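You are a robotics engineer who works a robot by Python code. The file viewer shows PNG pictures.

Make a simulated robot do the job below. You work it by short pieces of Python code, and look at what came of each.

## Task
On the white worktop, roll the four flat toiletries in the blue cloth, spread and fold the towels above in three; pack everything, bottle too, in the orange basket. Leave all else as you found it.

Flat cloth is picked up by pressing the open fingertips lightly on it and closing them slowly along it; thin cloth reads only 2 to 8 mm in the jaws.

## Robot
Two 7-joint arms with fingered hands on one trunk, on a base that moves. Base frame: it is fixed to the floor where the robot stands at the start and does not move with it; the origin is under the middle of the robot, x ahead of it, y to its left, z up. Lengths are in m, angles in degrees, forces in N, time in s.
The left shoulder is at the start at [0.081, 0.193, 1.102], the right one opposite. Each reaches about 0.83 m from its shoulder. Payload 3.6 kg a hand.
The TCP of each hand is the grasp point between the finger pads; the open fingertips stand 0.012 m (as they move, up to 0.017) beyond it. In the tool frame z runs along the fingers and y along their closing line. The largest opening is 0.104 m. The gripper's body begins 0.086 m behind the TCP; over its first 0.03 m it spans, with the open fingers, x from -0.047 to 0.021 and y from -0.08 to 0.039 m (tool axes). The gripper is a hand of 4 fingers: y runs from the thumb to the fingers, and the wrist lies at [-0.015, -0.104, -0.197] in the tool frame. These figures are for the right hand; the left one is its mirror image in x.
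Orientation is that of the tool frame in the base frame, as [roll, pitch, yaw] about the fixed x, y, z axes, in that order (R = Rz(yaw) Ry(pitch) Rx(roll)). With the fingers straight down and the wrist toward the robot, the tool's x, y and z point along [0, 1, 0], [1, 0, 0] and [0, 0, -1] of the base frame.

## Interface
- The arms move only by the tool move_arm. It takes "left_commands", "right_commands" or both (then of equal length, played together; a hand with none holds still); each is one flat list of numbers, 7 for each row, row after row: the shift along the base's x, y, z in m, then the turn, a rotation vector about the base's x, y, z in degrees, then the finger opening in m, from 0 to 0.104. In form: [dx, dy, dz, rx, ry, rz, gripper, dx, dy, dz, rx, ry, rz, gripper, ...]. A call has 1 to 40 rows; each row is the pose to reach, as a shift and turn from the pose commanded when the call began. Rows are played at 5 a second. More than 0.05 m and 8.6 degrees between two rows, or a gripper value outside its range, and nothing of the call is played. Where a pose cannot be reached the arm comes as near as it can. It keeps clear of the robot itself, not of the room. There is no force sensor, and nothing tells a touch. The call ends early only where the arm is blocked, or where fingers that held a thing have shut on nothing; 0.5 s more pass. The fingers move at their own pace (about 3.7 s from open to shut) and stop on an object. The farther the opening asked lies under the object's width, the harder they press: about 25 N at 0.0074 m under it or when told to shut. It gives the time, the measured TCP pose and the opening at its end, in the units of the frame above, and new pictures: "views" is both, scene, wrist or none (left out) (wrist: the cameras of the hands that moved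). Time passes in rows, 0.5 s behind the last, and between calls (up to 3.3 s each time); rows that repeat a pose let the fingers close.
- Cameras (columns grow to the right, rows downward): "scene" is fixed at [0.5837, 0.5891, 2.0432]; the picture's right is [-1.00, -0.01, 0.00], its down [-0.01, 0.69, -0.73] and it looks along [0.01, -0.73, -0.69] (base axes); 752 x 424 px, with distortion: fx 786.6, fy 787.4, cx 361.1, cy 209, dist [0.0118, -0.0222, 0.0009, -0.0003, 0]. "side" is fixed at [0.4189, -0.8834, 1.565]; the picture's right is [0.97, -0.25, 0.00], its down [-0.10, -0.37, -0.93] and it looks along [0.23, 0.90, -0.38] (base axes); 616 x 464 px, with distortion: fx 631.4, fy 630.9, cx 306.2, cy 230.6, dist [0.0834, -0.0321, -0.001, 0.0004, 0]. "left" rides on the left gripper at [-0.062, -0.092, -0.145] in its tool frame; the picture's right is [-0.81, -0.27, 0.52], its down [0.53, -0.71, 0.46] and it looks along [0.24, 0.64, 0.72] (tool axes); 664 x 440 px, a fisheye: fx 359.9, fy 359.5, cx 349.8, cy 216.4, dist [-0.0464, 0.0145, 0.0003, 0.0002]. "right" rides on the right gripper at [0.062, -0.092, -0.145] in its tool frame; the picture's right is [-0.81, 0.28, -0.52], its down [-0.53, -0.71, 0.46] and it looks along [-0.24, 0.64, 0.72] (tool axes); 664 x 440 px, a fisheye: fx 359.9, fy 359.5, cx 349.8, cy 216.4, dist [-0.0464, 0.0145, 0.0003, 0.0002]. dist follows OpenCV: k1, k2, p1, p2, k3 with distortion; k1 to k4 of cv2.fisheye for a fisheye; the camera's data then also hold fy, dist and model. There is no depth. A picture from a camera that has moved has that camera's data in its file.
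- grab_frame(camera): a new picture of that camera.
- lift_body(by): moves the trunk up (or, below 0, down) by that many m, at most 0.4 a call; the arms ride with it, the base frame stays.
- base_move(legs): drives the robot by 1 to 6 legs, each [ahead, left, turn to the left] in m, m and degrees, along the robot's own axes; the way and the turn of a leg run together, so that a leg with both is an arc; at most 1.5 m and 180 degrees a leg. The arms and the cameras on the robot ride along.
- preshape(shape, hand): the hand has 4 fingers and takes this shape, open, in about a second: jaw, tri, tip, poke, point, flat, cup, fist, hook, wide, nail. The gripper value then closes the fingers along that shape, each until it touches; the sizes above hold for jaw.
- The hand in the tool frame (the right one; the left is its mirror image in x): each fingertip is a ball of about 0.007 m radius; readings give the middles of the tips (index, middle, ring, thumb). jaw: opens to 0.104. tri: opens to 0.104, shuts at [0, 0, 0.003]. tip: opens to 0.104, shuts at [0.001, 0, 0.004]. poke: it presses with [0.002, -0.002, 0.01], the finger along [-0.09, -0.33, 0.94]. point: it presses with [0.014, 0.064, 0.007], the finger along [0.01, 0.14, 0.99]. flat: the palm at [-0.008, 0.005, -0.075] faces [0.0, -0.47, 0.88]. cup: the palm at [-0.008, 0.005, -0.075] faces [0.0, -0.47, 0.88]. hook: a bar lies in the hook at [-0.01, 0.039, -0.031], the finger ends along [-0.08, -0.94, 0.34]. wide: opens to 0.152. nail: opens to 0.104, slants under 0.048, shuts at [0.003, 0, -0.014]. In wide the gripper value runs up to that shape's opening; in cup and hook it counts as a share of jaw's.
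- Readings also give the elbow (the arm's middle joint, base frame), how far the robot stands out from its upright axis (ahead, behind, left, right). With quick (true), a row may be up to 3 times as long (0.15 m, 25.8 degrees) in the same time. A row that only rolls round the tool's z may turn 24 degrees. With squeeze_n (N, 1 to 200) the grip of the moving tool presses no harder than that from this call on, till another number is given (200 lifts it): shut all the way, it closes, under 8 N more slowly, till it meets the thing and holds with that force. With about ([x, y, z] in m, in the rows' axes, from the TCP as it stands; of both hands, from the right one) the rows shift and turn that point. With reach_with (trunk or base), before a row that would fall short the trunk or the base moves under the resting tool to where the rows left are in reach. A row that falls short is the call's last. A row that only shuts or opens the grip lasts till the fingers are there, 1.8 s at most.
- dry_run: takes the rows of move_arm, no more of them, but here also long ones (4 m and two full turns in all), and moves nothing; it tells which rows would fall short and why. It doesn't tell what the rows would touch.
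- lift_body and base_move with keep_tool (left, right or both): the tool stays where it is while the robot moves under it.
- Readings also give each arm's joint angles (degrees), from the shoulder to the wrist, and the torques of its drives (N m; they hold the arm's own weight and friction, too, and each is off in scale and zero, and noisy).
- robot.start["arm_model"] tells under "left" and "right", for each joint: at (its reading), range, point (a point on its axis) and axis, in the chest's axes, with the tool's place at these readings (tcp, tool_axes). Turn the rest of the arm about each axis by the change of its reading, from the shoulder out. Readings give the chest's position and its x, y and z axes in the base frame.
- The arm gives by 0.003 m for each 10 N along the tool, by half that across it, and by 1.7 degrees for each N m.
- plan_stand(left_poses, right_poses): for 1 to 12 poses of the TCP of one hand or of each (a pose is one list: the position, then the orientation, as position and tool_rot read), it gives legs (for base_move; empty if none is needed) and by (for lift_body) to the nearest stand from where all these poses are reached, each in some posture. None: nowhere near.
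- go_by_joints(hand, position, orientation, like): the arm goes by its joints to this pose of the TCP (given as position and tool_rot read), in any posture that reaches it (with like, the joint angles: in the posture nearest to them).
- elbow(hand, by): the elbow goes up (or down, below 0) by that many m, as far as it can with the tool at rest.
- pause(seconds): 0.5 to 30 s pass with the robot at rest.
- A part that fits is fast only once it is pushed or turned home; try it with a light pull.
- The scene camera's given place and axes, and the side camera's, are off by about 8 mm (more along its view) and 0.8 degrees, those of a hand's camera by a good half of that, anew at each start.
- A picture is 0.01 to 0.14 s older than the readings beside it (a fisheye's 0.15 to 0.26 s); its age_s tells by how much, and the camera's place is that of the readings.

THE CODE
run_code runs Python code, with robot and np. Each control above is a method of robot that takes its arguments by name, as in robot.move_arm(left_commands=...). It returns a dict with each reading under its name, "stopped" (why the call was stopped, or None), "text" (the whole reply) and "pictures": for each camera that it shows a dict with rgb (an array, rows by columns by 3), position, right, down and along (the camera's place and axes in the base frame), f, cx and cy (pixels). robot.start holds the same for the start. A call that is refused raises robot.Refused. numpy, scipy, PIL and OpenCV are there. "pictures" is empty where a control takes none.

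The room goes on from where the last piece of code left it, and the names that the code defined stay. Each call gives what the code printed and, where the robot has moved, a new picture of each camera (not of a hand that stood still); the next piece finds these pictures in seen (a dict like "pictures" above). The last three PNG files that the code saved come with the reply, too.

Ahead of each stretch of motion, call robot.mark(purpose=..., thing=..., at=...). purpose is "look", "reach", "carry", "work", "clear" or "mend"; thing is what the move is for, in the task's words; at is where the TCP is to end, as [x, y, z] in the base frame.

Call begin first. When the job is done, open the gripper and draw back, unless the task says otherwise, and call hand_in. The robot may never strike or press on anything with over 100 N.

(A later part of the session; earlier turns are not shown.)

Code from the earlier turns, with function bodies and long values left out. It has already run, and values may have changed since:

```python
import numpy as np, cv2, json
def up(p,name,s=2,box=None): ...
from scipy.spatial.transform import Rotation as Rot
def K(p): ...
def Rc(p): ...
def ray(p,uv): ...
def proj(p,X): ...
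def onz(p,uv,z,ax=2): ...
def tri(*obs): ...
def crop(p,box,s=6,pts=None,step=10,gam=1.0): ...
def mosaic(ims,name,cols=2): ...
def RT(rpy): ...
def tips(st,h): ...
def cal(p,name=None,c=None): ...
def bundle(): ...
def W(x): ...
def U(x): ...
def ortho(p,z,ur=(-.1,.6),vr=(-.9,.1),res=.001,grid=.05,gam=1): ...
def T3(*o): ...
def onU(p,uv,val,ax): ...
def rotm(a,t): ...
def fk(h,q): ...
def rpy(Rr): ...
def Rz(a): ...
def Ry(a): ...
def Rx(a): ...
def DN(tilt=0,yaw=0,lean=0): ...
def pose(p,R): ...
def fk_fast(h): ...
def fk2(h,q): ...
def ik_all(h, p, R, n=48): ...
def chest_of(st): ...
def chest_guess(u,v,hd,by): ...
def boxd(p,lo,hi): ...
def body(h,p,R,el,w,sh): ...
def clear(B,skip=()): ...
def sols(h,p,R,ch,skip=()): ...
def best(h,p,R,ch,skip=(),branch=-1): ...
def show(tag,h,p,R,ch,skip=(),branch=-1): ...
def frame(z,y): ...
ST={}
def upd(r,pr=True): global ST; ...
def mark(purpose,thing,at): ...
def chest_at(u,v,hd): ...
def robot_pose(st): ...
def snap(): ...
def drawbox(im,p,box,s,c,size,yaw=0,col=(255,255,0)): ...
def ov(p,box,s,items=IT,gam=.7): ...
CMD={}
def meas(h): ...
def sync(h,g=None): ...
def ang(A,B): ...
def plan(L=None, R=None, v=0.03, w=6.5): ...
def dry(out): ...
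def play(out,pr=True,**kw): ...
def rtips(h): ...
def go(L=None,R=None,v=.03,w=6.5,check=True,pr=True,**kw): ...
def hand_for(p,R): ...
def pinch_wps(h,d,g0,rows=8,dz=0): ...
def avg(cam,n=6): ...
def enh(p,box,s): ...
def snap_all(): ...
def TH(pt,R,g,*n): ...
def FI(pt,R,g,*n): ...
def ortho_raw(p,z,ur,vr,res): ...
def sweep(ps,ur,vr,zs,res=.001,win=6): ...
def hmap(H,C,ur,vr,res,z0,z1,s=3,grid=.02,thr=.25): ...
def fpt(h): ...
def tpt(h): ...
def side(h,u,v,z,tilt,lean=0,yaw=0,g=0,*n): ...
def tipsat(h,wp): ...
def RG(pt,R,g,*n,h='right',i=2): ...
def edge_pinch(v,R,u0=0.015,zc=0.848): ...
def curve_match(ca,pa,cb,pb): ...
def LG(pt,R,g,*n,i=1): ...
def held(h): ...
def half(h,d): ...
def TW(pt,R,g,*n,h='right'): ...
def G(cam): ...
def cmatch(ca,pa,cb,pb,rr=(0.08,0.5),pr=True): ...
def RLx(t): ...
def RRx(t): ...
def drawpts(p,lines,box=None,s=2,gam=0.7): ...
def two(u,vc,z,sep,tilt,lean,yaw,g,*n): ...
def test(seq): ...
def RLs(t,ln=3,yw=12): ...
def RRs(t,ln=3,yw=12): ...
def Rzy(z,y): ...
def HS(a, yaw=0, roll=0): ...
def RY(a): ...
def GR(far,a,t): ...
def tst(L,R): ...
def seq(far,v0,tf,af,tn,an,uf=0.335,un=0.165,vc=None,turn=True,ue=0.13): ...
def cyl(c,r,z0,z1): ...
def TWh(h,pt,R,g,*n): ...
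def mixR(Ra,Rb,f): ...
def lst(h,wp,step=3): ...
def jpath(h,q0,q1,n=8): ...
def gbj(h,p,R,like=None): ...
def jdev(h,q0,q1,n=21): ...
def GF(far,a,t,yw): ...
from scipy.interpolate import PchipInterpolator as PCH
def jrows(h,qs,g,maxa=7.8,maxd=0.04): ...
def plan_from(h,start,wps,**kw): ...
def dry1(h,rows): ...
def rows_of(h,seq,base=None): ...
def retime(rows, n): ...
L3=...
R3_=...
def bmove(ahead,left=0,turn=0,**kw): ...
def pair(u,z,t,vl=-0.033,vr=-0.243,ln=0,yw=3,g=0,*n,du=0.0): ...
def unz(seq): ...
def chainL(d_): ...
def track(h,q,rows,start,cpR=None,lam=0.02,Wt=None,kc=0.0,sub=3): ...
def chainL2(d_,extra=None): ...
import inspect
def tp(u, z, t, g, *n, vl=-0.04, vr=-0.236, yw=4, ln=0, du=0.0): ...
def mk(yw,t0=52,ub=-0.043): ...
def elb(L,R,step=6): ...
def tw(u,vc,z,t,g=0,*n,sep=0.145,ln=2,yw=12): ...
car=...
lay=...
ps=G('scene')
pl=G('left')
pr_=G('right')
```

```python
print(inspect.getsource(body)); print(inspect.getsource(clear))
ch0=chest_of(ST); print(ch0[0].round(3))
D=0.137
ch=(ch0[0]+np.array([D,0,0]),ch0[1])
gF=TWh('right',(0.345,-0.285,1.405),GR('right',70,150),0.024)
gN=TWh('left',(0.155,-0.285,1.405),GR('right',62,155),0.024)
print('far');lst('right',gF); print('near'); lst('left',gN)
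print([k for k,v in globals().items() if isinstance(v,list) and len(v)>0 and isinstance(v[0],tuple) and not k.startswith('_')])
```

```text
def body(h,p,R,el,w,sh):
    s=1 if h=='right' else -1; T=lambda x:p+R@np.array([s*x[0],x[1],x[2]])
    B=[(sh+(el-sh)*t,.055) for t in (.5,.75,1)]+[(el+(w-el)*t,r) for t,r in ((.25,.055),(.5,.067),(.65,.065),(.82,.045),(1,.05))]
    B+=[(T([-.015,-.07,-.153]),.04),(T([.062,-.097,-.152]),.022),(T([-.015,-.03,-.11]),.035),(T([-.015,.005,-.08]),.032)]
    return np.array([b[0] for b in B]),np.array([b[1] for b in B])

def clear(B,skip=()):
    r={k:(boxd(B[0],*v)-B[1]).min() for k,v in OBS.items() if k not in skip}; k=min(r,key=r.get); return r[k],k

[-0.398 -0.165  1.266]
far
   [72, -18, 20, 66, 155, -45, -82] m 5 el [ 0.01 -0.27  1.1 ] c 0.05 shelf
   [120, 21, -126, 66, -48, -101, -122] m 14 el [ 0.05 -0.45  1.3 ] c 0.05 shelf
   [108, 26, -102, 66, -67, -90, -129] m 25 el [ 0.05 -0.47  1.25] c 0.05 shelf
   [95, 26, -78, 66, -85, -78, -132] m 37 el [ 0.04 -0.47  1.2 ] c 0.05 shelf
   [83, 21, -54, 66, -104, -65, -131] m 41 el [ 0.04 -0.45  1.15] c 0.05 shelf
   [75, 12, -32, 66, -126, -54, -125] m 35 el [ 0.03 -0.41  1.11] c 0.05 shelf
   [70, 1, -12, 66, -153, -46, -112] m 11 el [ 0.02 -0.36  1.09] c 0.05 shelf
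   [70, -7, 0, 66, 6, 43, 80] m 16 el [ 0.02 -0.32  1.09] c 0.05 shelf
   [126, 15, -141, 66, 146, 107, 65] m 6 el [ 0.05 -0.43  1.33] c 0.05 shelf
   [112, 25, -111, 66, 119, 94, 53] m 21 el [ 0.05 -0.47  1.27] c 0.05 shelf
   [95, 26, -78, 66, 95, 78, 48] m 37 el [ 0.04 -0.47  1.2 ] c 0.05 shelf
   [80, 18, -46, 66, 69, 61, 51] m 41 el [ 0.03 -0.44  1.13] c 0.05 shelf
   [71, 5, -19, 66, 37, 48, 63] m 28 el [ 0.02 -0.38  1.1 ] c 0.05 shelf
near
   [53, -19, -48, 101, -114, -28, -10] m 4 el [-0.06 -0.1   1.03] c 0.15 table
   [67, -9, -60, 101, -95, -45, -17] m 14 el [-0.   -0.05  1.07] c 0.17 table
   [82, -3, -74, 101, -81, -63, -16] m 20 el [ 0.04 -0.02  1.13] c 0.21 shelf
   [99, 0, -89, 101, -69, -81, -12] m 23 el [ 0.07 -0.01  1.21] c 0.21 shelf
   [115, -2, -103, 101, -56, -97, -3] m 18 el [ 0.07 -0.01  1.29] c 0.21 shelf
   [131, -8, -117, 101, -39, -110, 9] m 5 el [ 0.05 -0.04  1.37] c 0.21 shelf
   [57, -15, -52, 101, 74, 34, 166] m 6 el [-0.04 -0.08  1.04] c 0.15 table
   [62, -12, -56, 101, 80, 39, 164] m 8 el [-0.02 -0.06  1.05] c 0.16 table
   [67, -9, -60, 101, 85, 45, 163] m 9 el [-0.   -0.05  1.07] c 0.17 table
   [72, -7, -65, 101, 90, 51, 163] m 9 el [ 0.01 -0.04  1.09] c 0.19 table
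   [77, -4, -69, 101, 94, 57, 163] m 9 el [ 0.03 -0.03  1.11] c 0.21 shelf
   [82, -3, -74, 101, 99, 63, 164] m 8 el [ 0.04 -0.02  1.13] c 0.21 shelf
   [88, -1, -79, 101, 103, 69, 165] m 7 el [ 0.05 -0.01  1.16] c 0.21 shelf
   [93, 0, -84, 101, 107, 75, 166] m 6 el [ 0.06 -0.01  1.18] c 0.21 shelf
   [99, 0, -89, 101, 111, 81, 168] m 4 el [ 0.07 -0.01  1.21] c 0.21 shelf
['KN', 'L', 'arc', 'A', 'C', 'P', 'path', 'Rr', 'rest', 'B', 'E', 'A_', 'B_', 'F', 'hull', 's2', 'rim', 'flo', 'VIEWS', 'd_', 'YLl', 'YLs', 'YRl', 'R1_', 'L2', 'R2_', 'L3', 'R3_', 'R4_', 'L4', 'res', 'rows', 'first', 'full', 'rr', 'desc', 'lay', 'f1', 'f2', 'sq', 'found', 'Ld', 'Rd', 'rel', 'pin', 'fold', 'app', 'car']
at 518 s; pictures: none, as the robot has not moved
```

```python
rel=[tw(0.112,-0.434,0.868,10,0.022,3,sep=0.143,yw=10),tw(0.100,-0.434,0.868,8,0.042,4,sep=0.143,yw=10),tw(0.092,-0.434,0.878,8,0.042,2,sep=0.143,yw=10),tw(0.092,-0.43,0.925,14,0.04,2,sep=0.155,yw=10),tw(0.092,-0.42,0.98,26,0.034,sep=0.18,yw=10,ln=1)]
print(tst(*unz(rel)))
mark('clear','yellow towel',(0.092,-0.51,0.98))
go(*unz(rel))
ps=G('scene'); pd=G('side'); pl=G('left'); pr_=G('right')
```

```text
every row is in reach 
left joints allow a turn about the tool's z of : [90.0, -70.0]
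right joints allow a turn about the tool's z of : [150.0, 0.0]
left [ 0.0914 -0.3301  0.9801] z [ 0.43 -0.09 -0.9 ] y [ 0.89 -0.16  0.44] open 0.0333 q [81, 2, -89, 94, 0, -83, 85] el [-0.1   0.01  1.11]
right [ 0.0918 -0.5102  0.9809] z [ 0.43  0.09 -0.9 ] y [0.88 0.15 0.44] open 0.031 q [54, 82, -59, 111, 13, -18, 71] el [-0.33 -0.66  1.21]
at 521 s; pictures: scene, right, left, side
```

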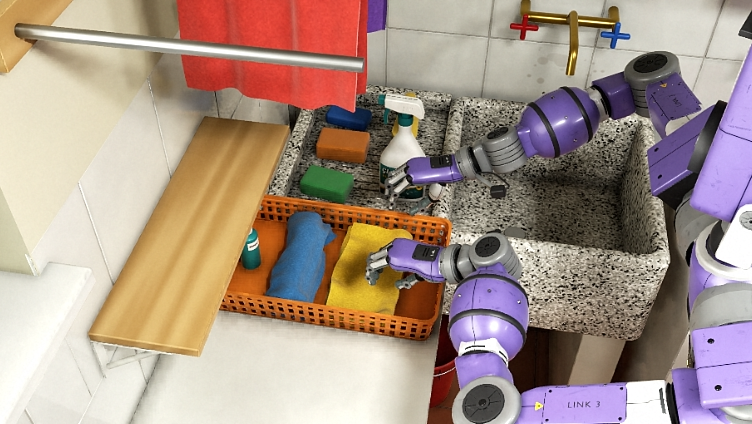

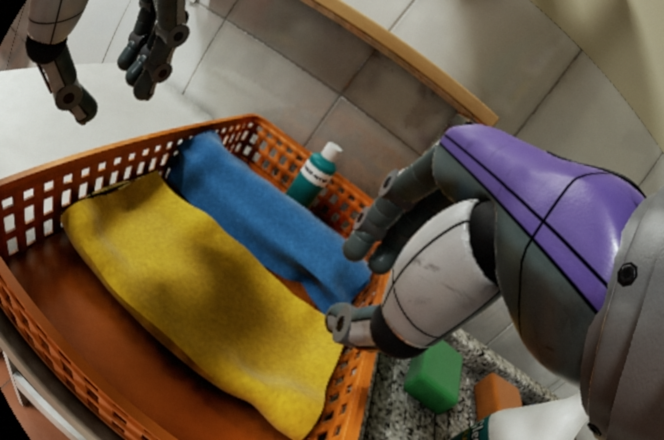

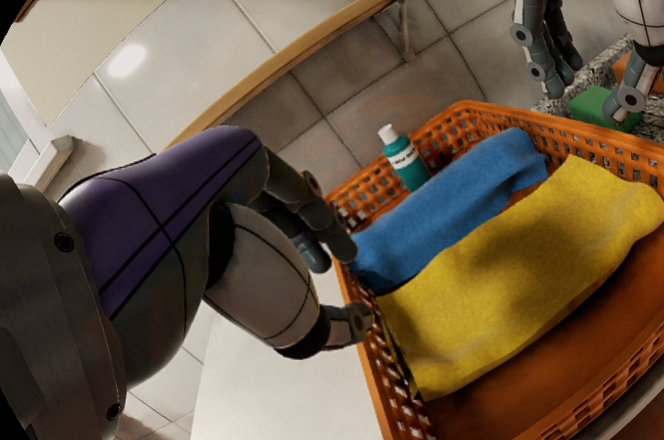

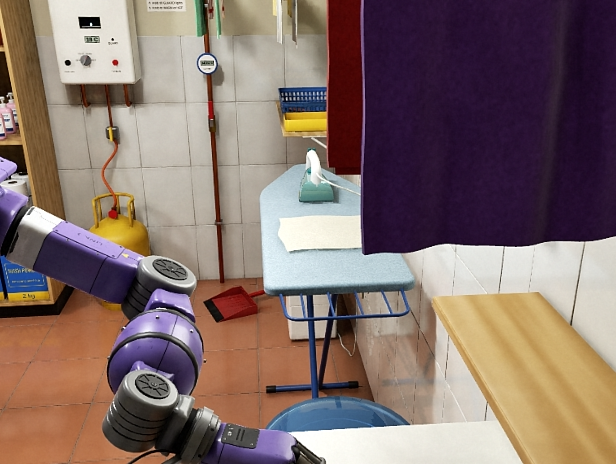

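```python
def show(name,seq):
    print(name,len(seq))
    for w_ in seq[:9]:
        try:
            if isinstance(w_[0],tuple) and len(w_)==2: w_=w_[0]
            print('   ',np.round(w_[0],3),'z',np.round(w_[1][:,2],2),'y',np.round(w_[1][:,1],2),w_[2:])
        except Exception as e: print('   ?',str(w_)[:80])
for n in ['L2','R2_','L3','R3_','L4','R4_','Ld','Rd']: show(n,globals()[n])
```

```text
L2 3
    [ 0.355 -0.073  1.39 ] z [ 0.3  -0.5   0.81] y [0.17 0.87 0.47] (0.024, 2)
    [ 0.356 -0.074  1.411] z [ 0.3  -0.5   0.81] y [0.17 0.87 0.47] (0.022, 3)
    [ 0.354 -0.084  1.406] z [ 0.3  -0.5   0.81] y [0.17 0.87 0.47] (0.0, 4)
R2_ 3
    [ 0.149 -0.074  1.386] z [ 0.43 -0.42  0.8 ] y [0.2  0.91 0.37] (0.024, 2)
    [ 0.164 -0.077  1.408] z [ 0.43 -0.42  0.8 ] y [0.2  0.91 0.37] (0.022, 3)
    [ 0.162 -0.086  1.404] z [ 0.43 -0.42  0.8 ] y [0.2  0.91 0.37] (0.0, 4)
L3 4
    [ 0.335 -0.045  1.402] z [ 0.41 -0.57  0.71] y [-0.06  0.76  0.65] (0,)
    [ 0.285 -0.012  1.39 ] z [ 0.62 -0.53  0.58] y [-0.31  0.52  0.8 ] (0,)
    [0.225 0.003 1.38 ] z [ 0.82 -0.35  0.44] y [-0.39  0.21  0.89] (0,)
    [0.17  0.005 1.37 ] z [ 0.93 -0.1   0.34] y [-0.34  0.04  0.94] (0,)
R3_ 4
    [ 0.152 -0.12   1.398] z [ 0.52 -0.5   0.69] y [-0.11  0.77  0.63] (0,)
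    [ 0.146 -0.156  1.39 ] z [ 0.67 -0.45  0.59] y [-0.36  0.5   0.79] (0,)
    [ 0.155 -0.186  1.38 ] z [ 0.87 -0.23  0.44] y [-0.42  0.15  0.9 ] (0,)
    [ 0.17  -0.197  1.37 ] z [0.93 0.1  0.34] y [-0.34 -0.04  0.94] (0,)
L4 3
    [ 0.24 -0.04  1.24] z [ 0.96 -0.07 -0.26] y [ 0.26 -0.02  0.97] (0,)
    [ 0.25 -0.04  1.  ] z [ 0.71 -0.02 -0.71] y [ 0.71 -0.02  0.71] (0,)
    [ 0.39 -0.04  0.87] z [ 0.34  0.   -0.94] y [0.94 0.   0.34] (0,)
R4_ 3
    [ 0.24  -0.245  1.24 ] z [ 0.96  0.07 -0.26] y [0.26 0.02 0.97] (0,)
    [ 0.25  -0.245  1.   ] z [ 0.71  0.02 -0.71] y [0.71 0.02 0.71] (0,)
    [ 0.39  -0.245  0.87 ] z [ 0.34  0.   -0.94] y [0.94 0.   0.34] (0,)
Ld 2
    [-0.062 -0.016  1.24 ] z [ 0.79 -0.61  0.05] y [-0.04  0.03  1.  ] (0,)
    [-0.029 -0.033  1.11 ] z [ 0.57 -0.48 -0.67] y [ 0.51 -0.43  0.74] (0,)
Rd 2
    [-0.062 -0.222  1.24 ] z [0.98 0.14 0.14] y [-0.14 -0.02  0.99] (0,)
    [-0.029 -0.243  1.11 ] z [ 0.92  0.13 -0.37] y [0.37 0.05 0.93] (0,)
at 521 s; pictures: none, as the robot has not moved
```

```python
def jpose(h,qs,n=600,start=None,end=None):
    cp,cR=chest_of(ST); qs=np.array(qs,float)
    tt=np.r_[0,np.cumsum(np.abs(np.diff(qs,axis=0)).max(1))]; ss=np.linspace(0,tt[-1],n); Q=PCH(tt,qs)(ss)
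    PR=[(cp+cR@p,cR@R) for p,R,_,_ in (fk2(h,q) for q in Q)]
    st=start or CMD[h]
    dp=np.array(st[0])-PR[0][0]; dR=Rot.from_matrix(st[1]@PR[0][1].T).as_rotvec()
    de=np.zeros(3); dRe=np.zeros(3)
    if end is not None: de=np.array(end[0])-PR[-1][0]; dRe=Rot.from_matrix(end[1]@PR[-1][1].T).as_rotvec()
    return [(p+dp*(1-f)+de*f,Rot.from_rotvec(dR*(1-f)+dRe*f).as_matrix()@R) for (p,R),f in zip(PR,np.linspace(0,1,n))],Q
def jboth(PRs,gs,maxa=7.6,maxd=0.04):
    n=len(next(iter(PRs.values()))); s=np.zeros(n)
    for i in range(1,n): s[i]=s[i-1]+max(max(np.linalg.norm(P_[i][0]-P_[i-1][0])/maxd,ang(P_[i][1],P_[i-1][1])/maxa) for P_ in PRs.values())
    m=int(np.ceil(s[-1]+1.0)); st=np.ones(m); st[0]=0.5; st[-1]=0.5; c=np.cumsum(st)/st.sum()*s[-1]
    idx=[min(n-1,int(np.searchsorted(s,x-1e-9))) for x in c]
    return {h:[(P_[i][0],P_[i][1],CMD[h][2]+(gs[h]-CMD[h][2])*(k+1)/m) for k,i in enumerate(idx)] for h,P_ in PRs.items()}
def shift(wp,du=0,dv=0): return (np.array(wp[0])+np.array([du,dv,0]),)+tuple(wp[1:])
def nearq(h,wp,q0,chh=None):
    Sx=sols(h,wp[0],wp[1],chh or chest_of(ST)); return min(Sx,key=lambda x:np.abs(x['q']-np.array(q0)).sum())['q']
ch=chest_of(ST); D=0.137
sF=TWh('right',(0.325,-0.285,1.335),GR('right',70,150),0.024)
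sN=TWh('left',(0.125,-0.285,1.335),GR('right',62,155),0.024)
qR=nearq('right',shift(sF,-D),[80,25,-60,75,75,70,50]); qL=nearq('left',shift(sN,-D),[80,-3,-74,105,-81,-63,-16])
print(qR.round(),qL.round())
PRr,Qr=jpose('right',[ST['right_joint angles'],qR],end=shift(sF,-D)); PRl,Ql=jpose('left',[ST['left_joint angles'],qL],end=shift(sN,-D))
out=jboth({'left':PRl,'right':PRr},{'left':0.024,'right':0.024}); print(len(out['left']))
for a,b in list(zip(out['left'],out['right']))[::2]: print(a[0].round(3),a[1][:,2].round(2),'|',b[0].round(3),b[1][:,2].round(2),round(np.linalg.norm(a[0]-b[0]),3))
print(dry(out).split('left fingertips')[0][:500])
```

```text
[ 79.  24. -62.  69.  78.  75.  49.] [ 72.  -2. -79. 103. -92. -66. -14.]
20
[ 0.095 -0.332  0.988] [ 0.47 -0.08 -0.88] | [ 0.099 -0.495  0.982] [ 0.43  0.16 -0.89] 0.163
[ 0.107 -0.338  1.023] [ 0.63 -0.03 -0.78] | [ 0.122 -0.437  1.002] [ 0.45  0.38 -0.81] 0.102
[ 0.114 -0.343  1.062] [ 0.78  0.03 -0.63] | [ 0.143 -0.385  1.036] [ 0.46  0.59 -0.66] 0.057
[ 0.116 -0.344  1.103] [ 0.9   0.08 -0.44] | [ 0.16  -0.342  1.081] [ 0.46  0.75 -0.47] 0.049
[ 0.112 -0.342  1.146] [ 0.96  0.14 -0.22] | [ 0.172 -0.311  1.132] [ 0.45  0.86 -0.25] 0.07
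[ 0.101 -0.339  1.189] [0.98 0.2  0.01] | [ 0.181 -0.293  1.185] [ 0.42  0.91 -0.01] 0.092
[ 0.084 -0.332  1.231] [0.93 0.27 0.24] | [ 0.187 -0.285  1.235] [0.39 0.89 0.23] 0.113
[ 0.061 -0.324  1.27 ] [0.83 0.33 0.46] | [ 0.19  -0.286  1.278] [0.36 0.82 0.45] 0.135
[ 0.033 -0.316  1.305] [0.67 0.38 0.63] | [ 0.191 -0.292  1.312] [0.33 0.7  0.64] 0.16
[-0.001 -0.306  1.334] [0.48 0.42 0.77] | [ 0.191 -0.302  1.337] [0.3  0.54 0.78] 0.192
every row is in reach
at 521 s; pictures: scene, side
```

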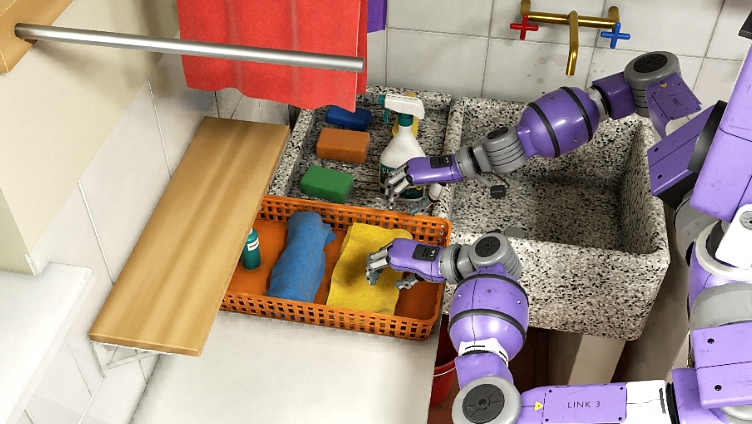

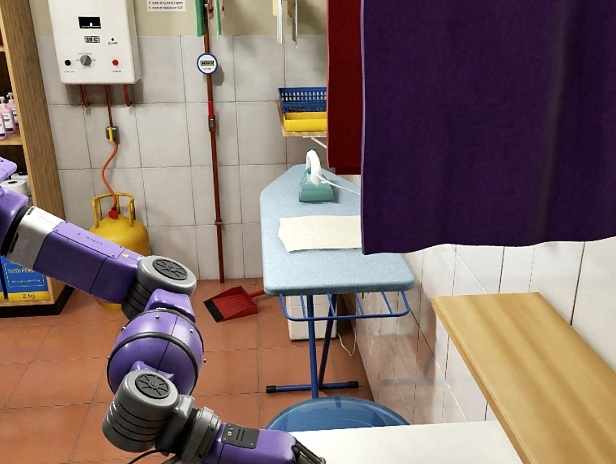

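```python
def hsph(h,p,R,g):
    s=1 if h=='right' else -1; G2=g/2
    L_=[([-.015,-.104,-.197],.05),([-.015,-.07,-.153],.04),([.062,-.097,-.152],.024),([.03,-.10,-.165],.015),([-.015,-.03,-.11],.037),([-.015,.005,-.08],.034),
        ([-.012,G2*.6+.028,-.045],.02),([.006,G2+.012,-.015],.01),([-.028,G2+.012,-.015],.01),([-.033,G2*.6+.028,-.05],.012),([.012,G2*.6+.028,-.05],.012),([.006,G2+.007,.004],.008),([-.028,G2+.008,0],.008),([-.011,G2+.007,.004],.008),
        ([0,-G2-.008,.003],.008),([0,-G2*.8-.022,-.025],.011),([0,-G2*.5-.038,-.06],.018),([0,-.052,-.09],.022)]
    P_=np.array([a for a,_ in L_])*[s,1,1]; return np.array(p)+P_@R.T,np.array([b for _,b in L_])
def asph(h,row,q,chh=None):
    cp,cR=chh or chest_of(ST); _,_,pts,_=fk2(h,q); el=cp+cR@pts[3]; w=cp+cR@pts[5]; sh=cp+cR@pts[1]
    B=[(sh+(el-sh)*t,.055) for t in (.5,.75,1)]+[(el+(w-el)*t,r) for t,r in ((.25,.055),(.5,.067),(.65,.065),(.82,.045))]
    P_,r=hsph(h,*row[:3]); return np.r_[P_,np.array([b[0] for b in B])],np.r_[r,[b[1] for b in B]]
def hh(out,Qs=None,du=0.0,skip=('yel',)):
    res=[]; chh=chest_of(ST)
    if Qs is None: Qs={h:track(h,ST[h+'_joint angles'],out[h],CMD[h]) for h in out}
    for i in range(len(out['left'])):
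        A_=asph('left',out['left'][i],Qs['left'][i]); B_=asph('right',out['right'][i],Qs['right'][i])
        d=(np.linalg.norm(A_[0][:,None]-B_[0][None],axis=2)-A_[1][:,None]-B_[1][None]).min()
        cl=clear((A_[0]+[du,0,0],A_[1]),skip); cr=clear((B_[0]+[du,0,0],B_[1]),skip)
        res.append((i,round(d,3),round(cl[0],3),cl[1],round(cr[0],3),cr[1]))
    return res,Qs
via=((0.0,-0.215,1.16),DN(92,8,0))
Lw=[(( 0.06,-0.26,1.04),DN(52,-2,0),0.03),(via[0],via[1],0.026),shift(sN,-D)]
qv=nearq('left',via,[70,10,-80,120,-45,-75,35]); print(qv.round())
PRl,Ql=jpose('left',[ST['left_joint angles'],qv,qL],end=shift(sN,-D))
out=jboth({'left':PRl,'right':PRr},{'left':0.024,'right':0.024}); print(len(out['left']))
res,Qs=hh(out)
for r_,a,b in list(zip(res,out['left'],out['right']))[::2]: print(r_,a[0].round(3),b[0].round(3),Qs['right'][r_[0]].round().astype(int))
print(res[-1], hh({h:out[h][-1:] for h in out},{'left':[qL],'right':[qR]},du=D)[0])
```

```text
[ 52.  11. -83. 114. -94. -88.  73.]
25
(0, np.float64(0.07), np.float64(0.055), 'basket', np.float64(0.055), 'basket') [ 0.093 -0.325  0.983] [ 0.097 -0.498  0.982] [ 55  81 -60 110  14 -16  70]
(2, np.float64(0.081), np.float64(0.076), 'basket', np.float64(0.066), 'basket') [ 0.089 -0.307  1.009] [ 0.115 -0.455  0.994] [ 57  77 -60 107  18  -8  70]
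(4, np.float64(0.097), np.float64(0.114), 'basket', np.float64(0.087), 'basket') [ 0.074 -0.286  1.048] [ 0.132 -0.412  1.016] [ 59  72 -60 103  20  -1  71]
(6, np.float64(0.116), np.float64(0.153), 'basket', np.float64(0.118), 'basket') [ 0.048 -0.261  1.094] [ 0.148 -0.371  1.048] [ 58  66 -57  99  22   7  73]
(8, np.float64(0.135), np.float64(0.187), 'basket', np.float64(0.123), 'shelf') [ 0.016 -0.234  1.137] [ 0.164 -0.332  1.096] [ 58  58 -52  95  24  16  73]
(10, np.float64(0.142), np.float64(0.19), 'basket', np.float64(0.118), 'shelf') [ 0.    -0.217  1.159] [ 0.176 -0.304  1.15 ] [ 58  50 -47  90  27  24  72]
(12, np.float64(0.118), np.float64(0.181), 'basket', np.float64(0.124), 'basket') [ 0.004 -0.214  1.167] [ 0.184 -0.289  1.204] [ 58  41 -42  86  30  32  71]
(14, np.float64(0.087), np.float64(0.17), 'basket', np.float64(0.105), 'red') [ 0.009 -0.222  1.189] [ 0.188 -0.284  1.251] [ 59  32 -37  82  33  38  69]
(16, np.float64(0.061), np.float64(0.166), 'basket', np.float64(0.075), 'red') [ 0.011 -0.235  1.217] [ 0.19  -0.286  1.282] [ 60  26 -34  78  35  43  68]
(18, np.float64(0.038), np.float64(0.159), 'red', np.float64(0.054), 'red') [ 0.011 -0.25   1.248] [ 0.191 -0.29   1.305] [ 61  21 -31  76  37  47  66]
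(20, np.float64(0.02), np.float64(0.141), 'red', np.float64(0.039), 'red') [ 0.007 -0.268  1.28 ] [ 0.191 -0.295  1.321] [ 62  16 -28  73  38  50  64]
(22, np.float64(0.009), np.float64(0.128), 'red', np.float64(0.028), 'red') [-0.001 -0.288  1.315] [ 0.191 -0.3    1.335] [ 63  12 -26  71  40  54  63]
(24, np.float64(0.008), np.float64(0.127), 'red', np.float64(0.024), 'red') [-0.009 -0.304  1.34 ] [ 0.191 -0.304  1.342] [ 64   9 -24  69  41  56  61]
(24, np.float64(0.008), np.float64(0.127), 'red', np.float64(0.024), 'red') [(0, np.float64(0.029), np.float64(0.026), 'red', np.float64(0.014), 'shelf')]
at 521 s; pictures: none, as the robot has not moved
```

```python
sF=TWh('right',(0.316,-0.285,1.335),GR('right',70,150),0.024)
sN=TWh('left',(0.114,-0.285,1.335),GR('right',62,155),0.024)
qR=nearq('right',shift(sF,-D),[80,28,-64,72,78,75,50]); qL=nearq('left',shift(sN,-D),[76,-2,-79,103,-92,-66,-14])
PRr,Qr=jpose('right',[ST['right_joint angles'],qR],end=shift(sF,-D)); PRl,Ql=jpose('left',[ST['left_joint angles'],qv,qL],end=shift(sN,-D))
out=jboth({'left':PRl,'right':PRr},{'left':0.024,'right':0.024})
def mir(R): 
    M=np.diag([1,-1,1.]); return M@R@np.diag([-1,1,1.])
TF=[mir(w_[1]) for w_ in L3]; TN=[mir(w_[1]) for w_ in R3_]
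print(np.round(TF[3][:,2],2),np.round(TF[3][:,1],2),np.linalg.det(TF[3]))
gF=TWh('right',(0.35,-0.285,1.405),GR('right',70,150),0.024); gN=TWh('left',(0.155,-0.285,1.405),GR('right',62,155),0.024)
turnF=[(p,R_,0) for p,R_ in zip([(0.33,-0.322,1.40),(0.283,-0.342,1.38),(0.225,-0.347,1.36),(0.17,-0.345,1.345)],TF)]
turnN=[(p,R_,0) for p,R_ in zip([(0.15,-0.248,1.396),(0.144,-0.198,1.38),(0.155,-0.158,1.36),(0.17,-0.143,1.345)],TN)]
def ext(rows,wps,du=0,dv=0): return rows+[tuple(shift(w_,du,dv)[:3]) for w_ in wps]
full={'right':ext(out['right'],[gF]+turnF,-D),'left':ext(out['left'],[gN]+turnN,-D)}
print(len(full['right']),dry(full).split('left fingertips')[0][:600])
```

```text
[0.93 0.1  0.34] [-0.34 -0.04  0.94] 0.9999999999999999
30 every row is in reach
at 521 s; pictures: scene, side
```

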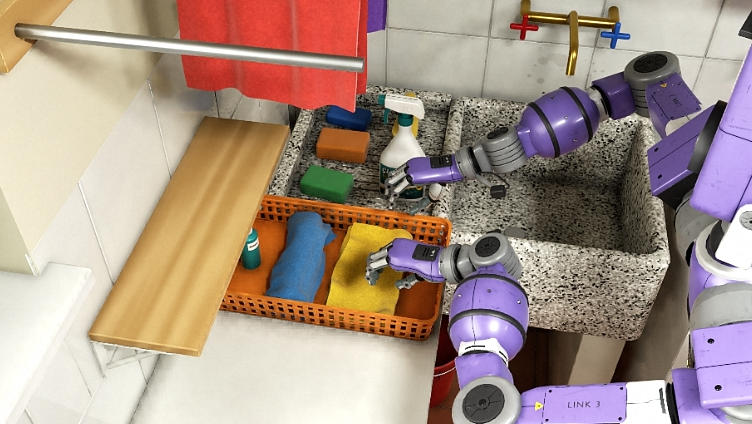

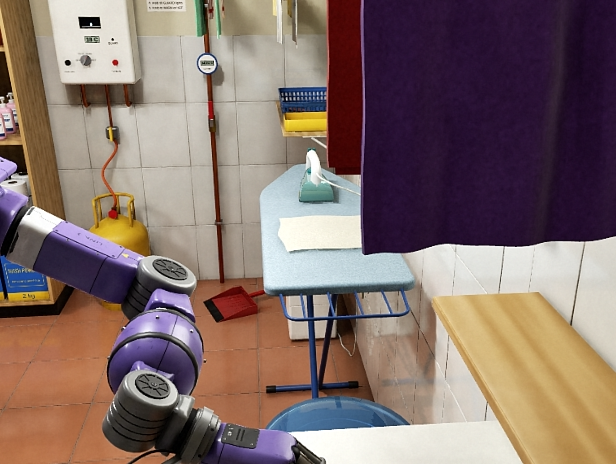

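```python
mark('reach','red towel',(0.32,-0.304,1.342))
play(out)
V1=dict(l=G('left'),r=G('right'),s=G('scene'),d=G('side'))
print(hh({h:[tuple(CMD[h])] for h in out},{h:[ST[h+'_joint angles']] for h in out},du=D)[0])
```

```text
left joints allow a turn about the tool's z of : [80.0, -20.0]
right joints allow a turn about the tool's z of : [50.0, -30.0]
left [-0.0207 -0.3046  1.3402] z [0.42 0.43 0.8 ] y [ 0.2  -0.9   0.38] open 0.0258 q [83, -1, -90, 104, -84, -79, -16] el [-0.1  -0.01  1.13]
right [ 0.1815 -0.304   1.3416] z [0.3  0.5  0.81] y [ 0.17 -0.87  0.47] open 0.0241 q [62, 9, -24, 72, 41, 55, 60] el [-0.15 -0.4   1.05]
[(0, np.float64(0.013), np.float64(0.029), 'red', np.float64(0.023), 'shelf')]
at 526 s; pictures: scene, right, left, side
```

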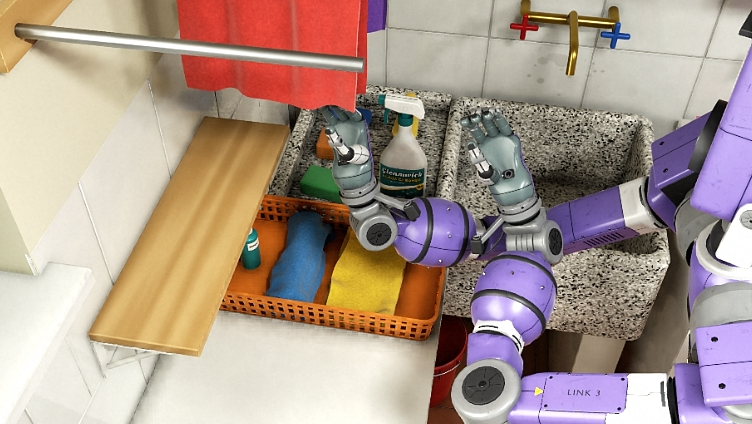

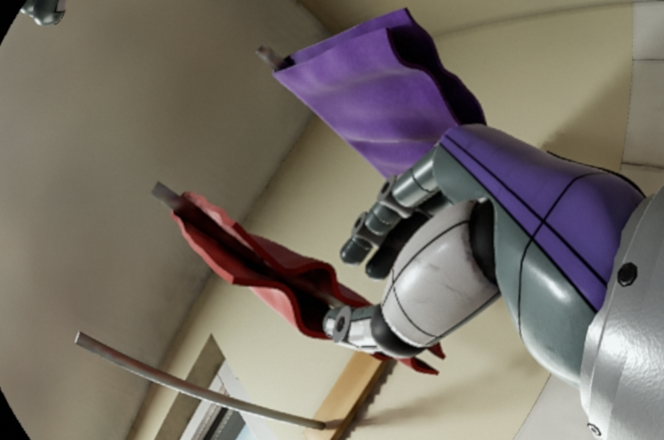

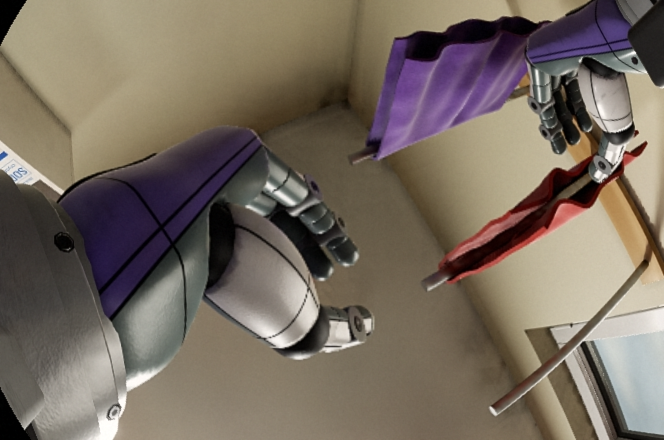

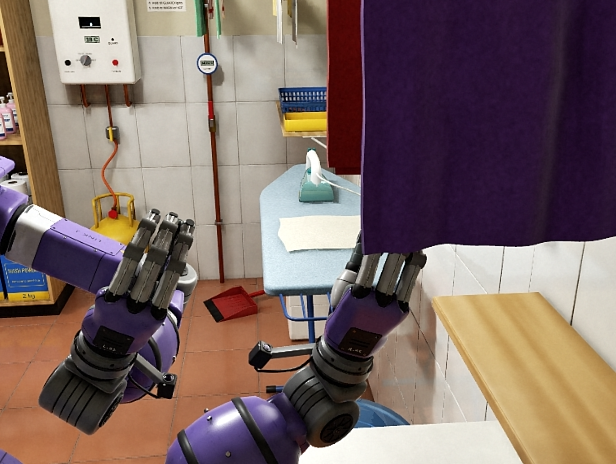

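```python
r=bmove(0.132)
V2=dict(l=G('left'),r=G('right'),s=G('scene'),d=G('side'))
print(rtips('left').round(3),rtips('right').round(3))
mosaic([crop(V2['r'],(0,0,664,440),1.6,gam=0.6,step=20),crop(V2['l'],(0,0,664,440),1.6,gam=0.6,step=20)],'e10_a.png',1)
```

```text
left [ 0.1205 -0.3054  1.3381] z [0.43 0.42 0.8 ] y [ 0.2  -0.91  0.37] open 0.0258 q [83, -1, -90, 104, -84, -79, -16] el [ 0.04 -0.01  1.13]
right [ 0.3224 -0.3049  1.339 ] z [0.3  0.5  0.81] y [ 0.17 -0.87  0.47] open 0.0241 q [62, 9, -24, 72, 41, 55, 60] el [-0.01 -0.4   1.05]
base [-0.2876 -0.1657] -10.0
[[ 0.131 -0.321  1.345]
 [ 0.116 -0.321  1.354]
 [ 0.101 -0.323  1.359]
 [ 0.119 -0.285  1.333]] [[ 0.321 -0.319  1.354]
 [ 0.338 -0.32   1.347]
 [ 0.352 -0.322  1.339]
 [ 0.32  -0.285  1.332]]
at 528 s; pictures: scene, right, left, side, e10_a.png
```

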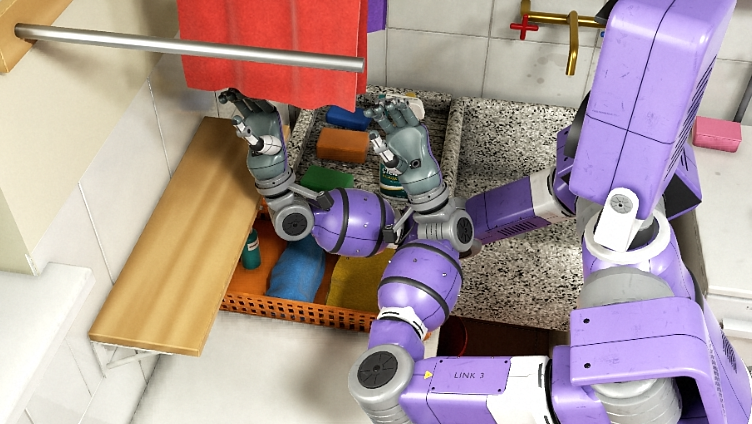

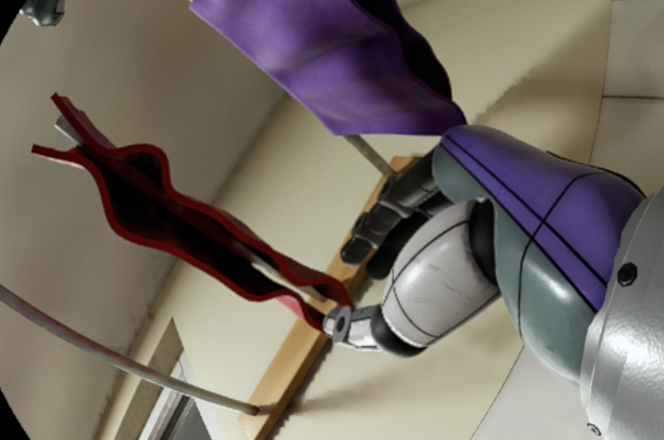

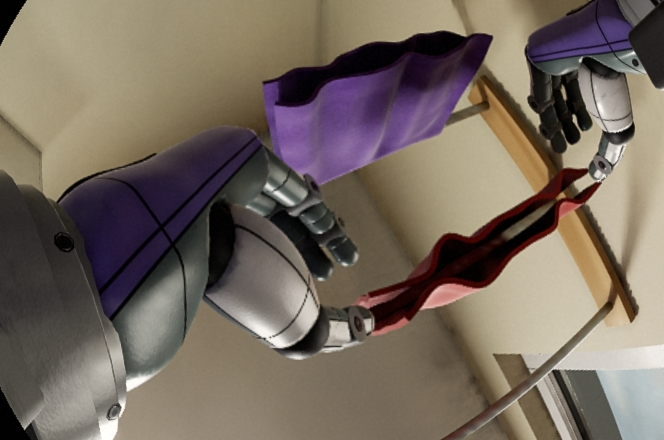

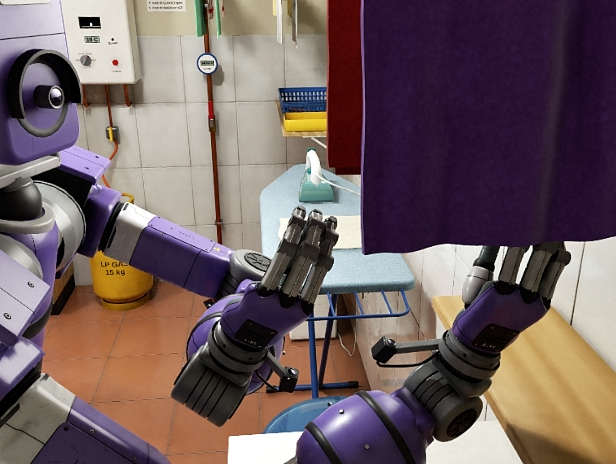

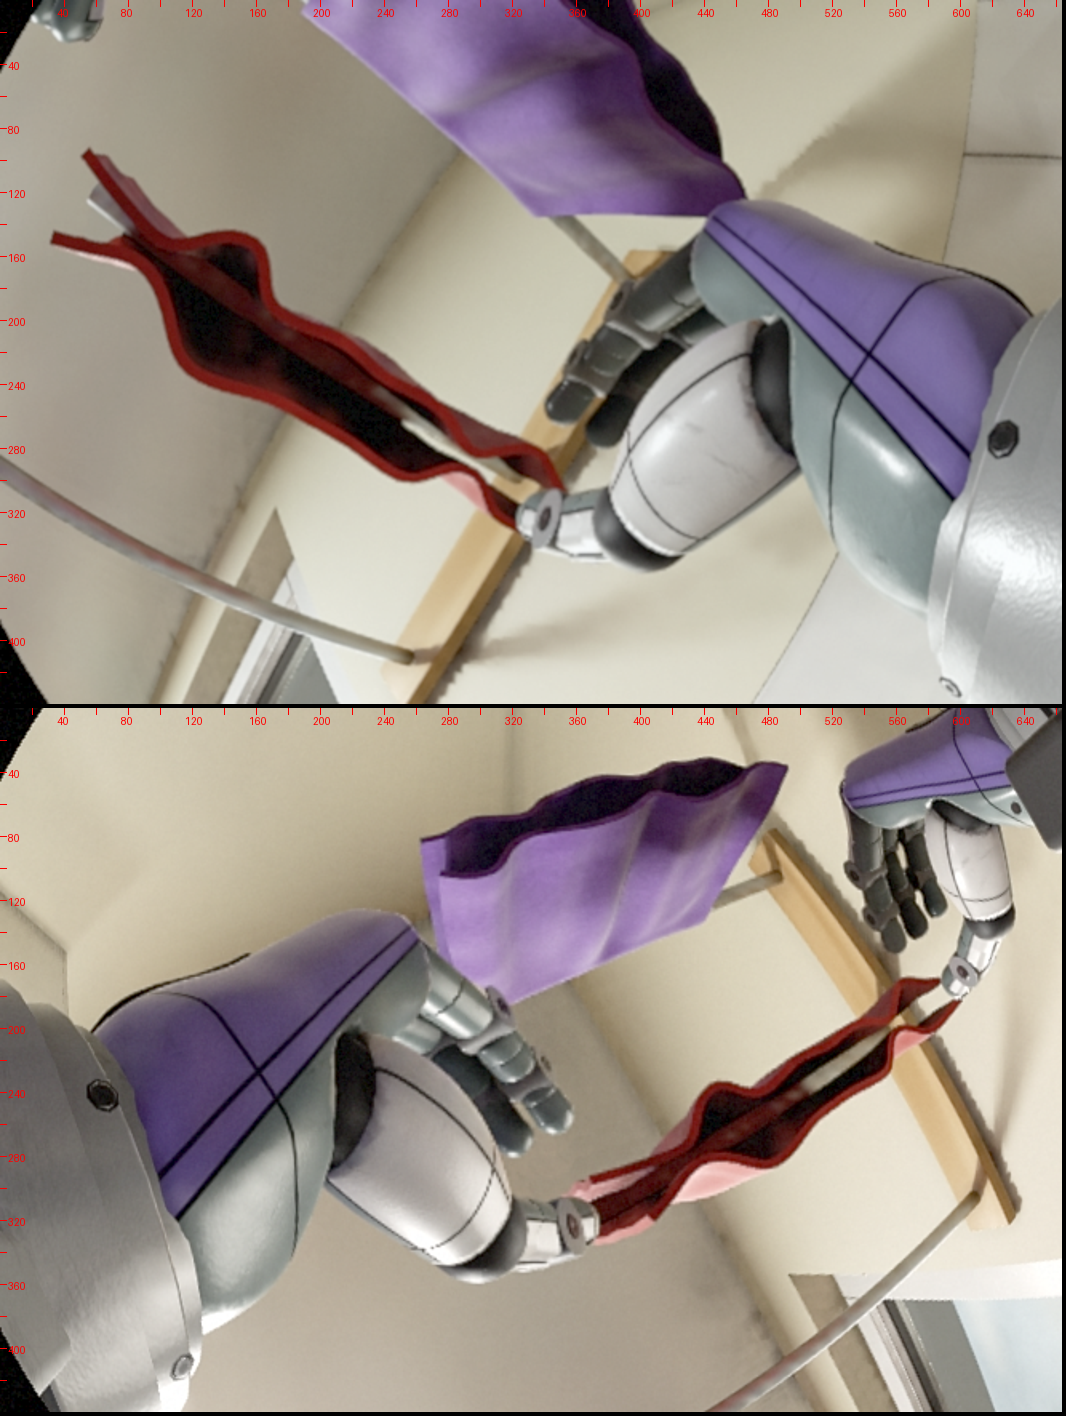

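```python
mosaic([crop(V2['r'],(20,80,380,350),3.4,gam=0.55),crop(V2['l'],(340,150,620,350),4,gam=0.55)],'e11_a.png',1)
mosaic([crop(V1['r'],(150,170,460,390),3.6,gam=0.55),crop(V1['l'],(420,125,664,300),4.4,gam=0.55)],'e11_b.png',1)
```

```text
at 528 s; pictures: e11_a.png, e11_b.png
```

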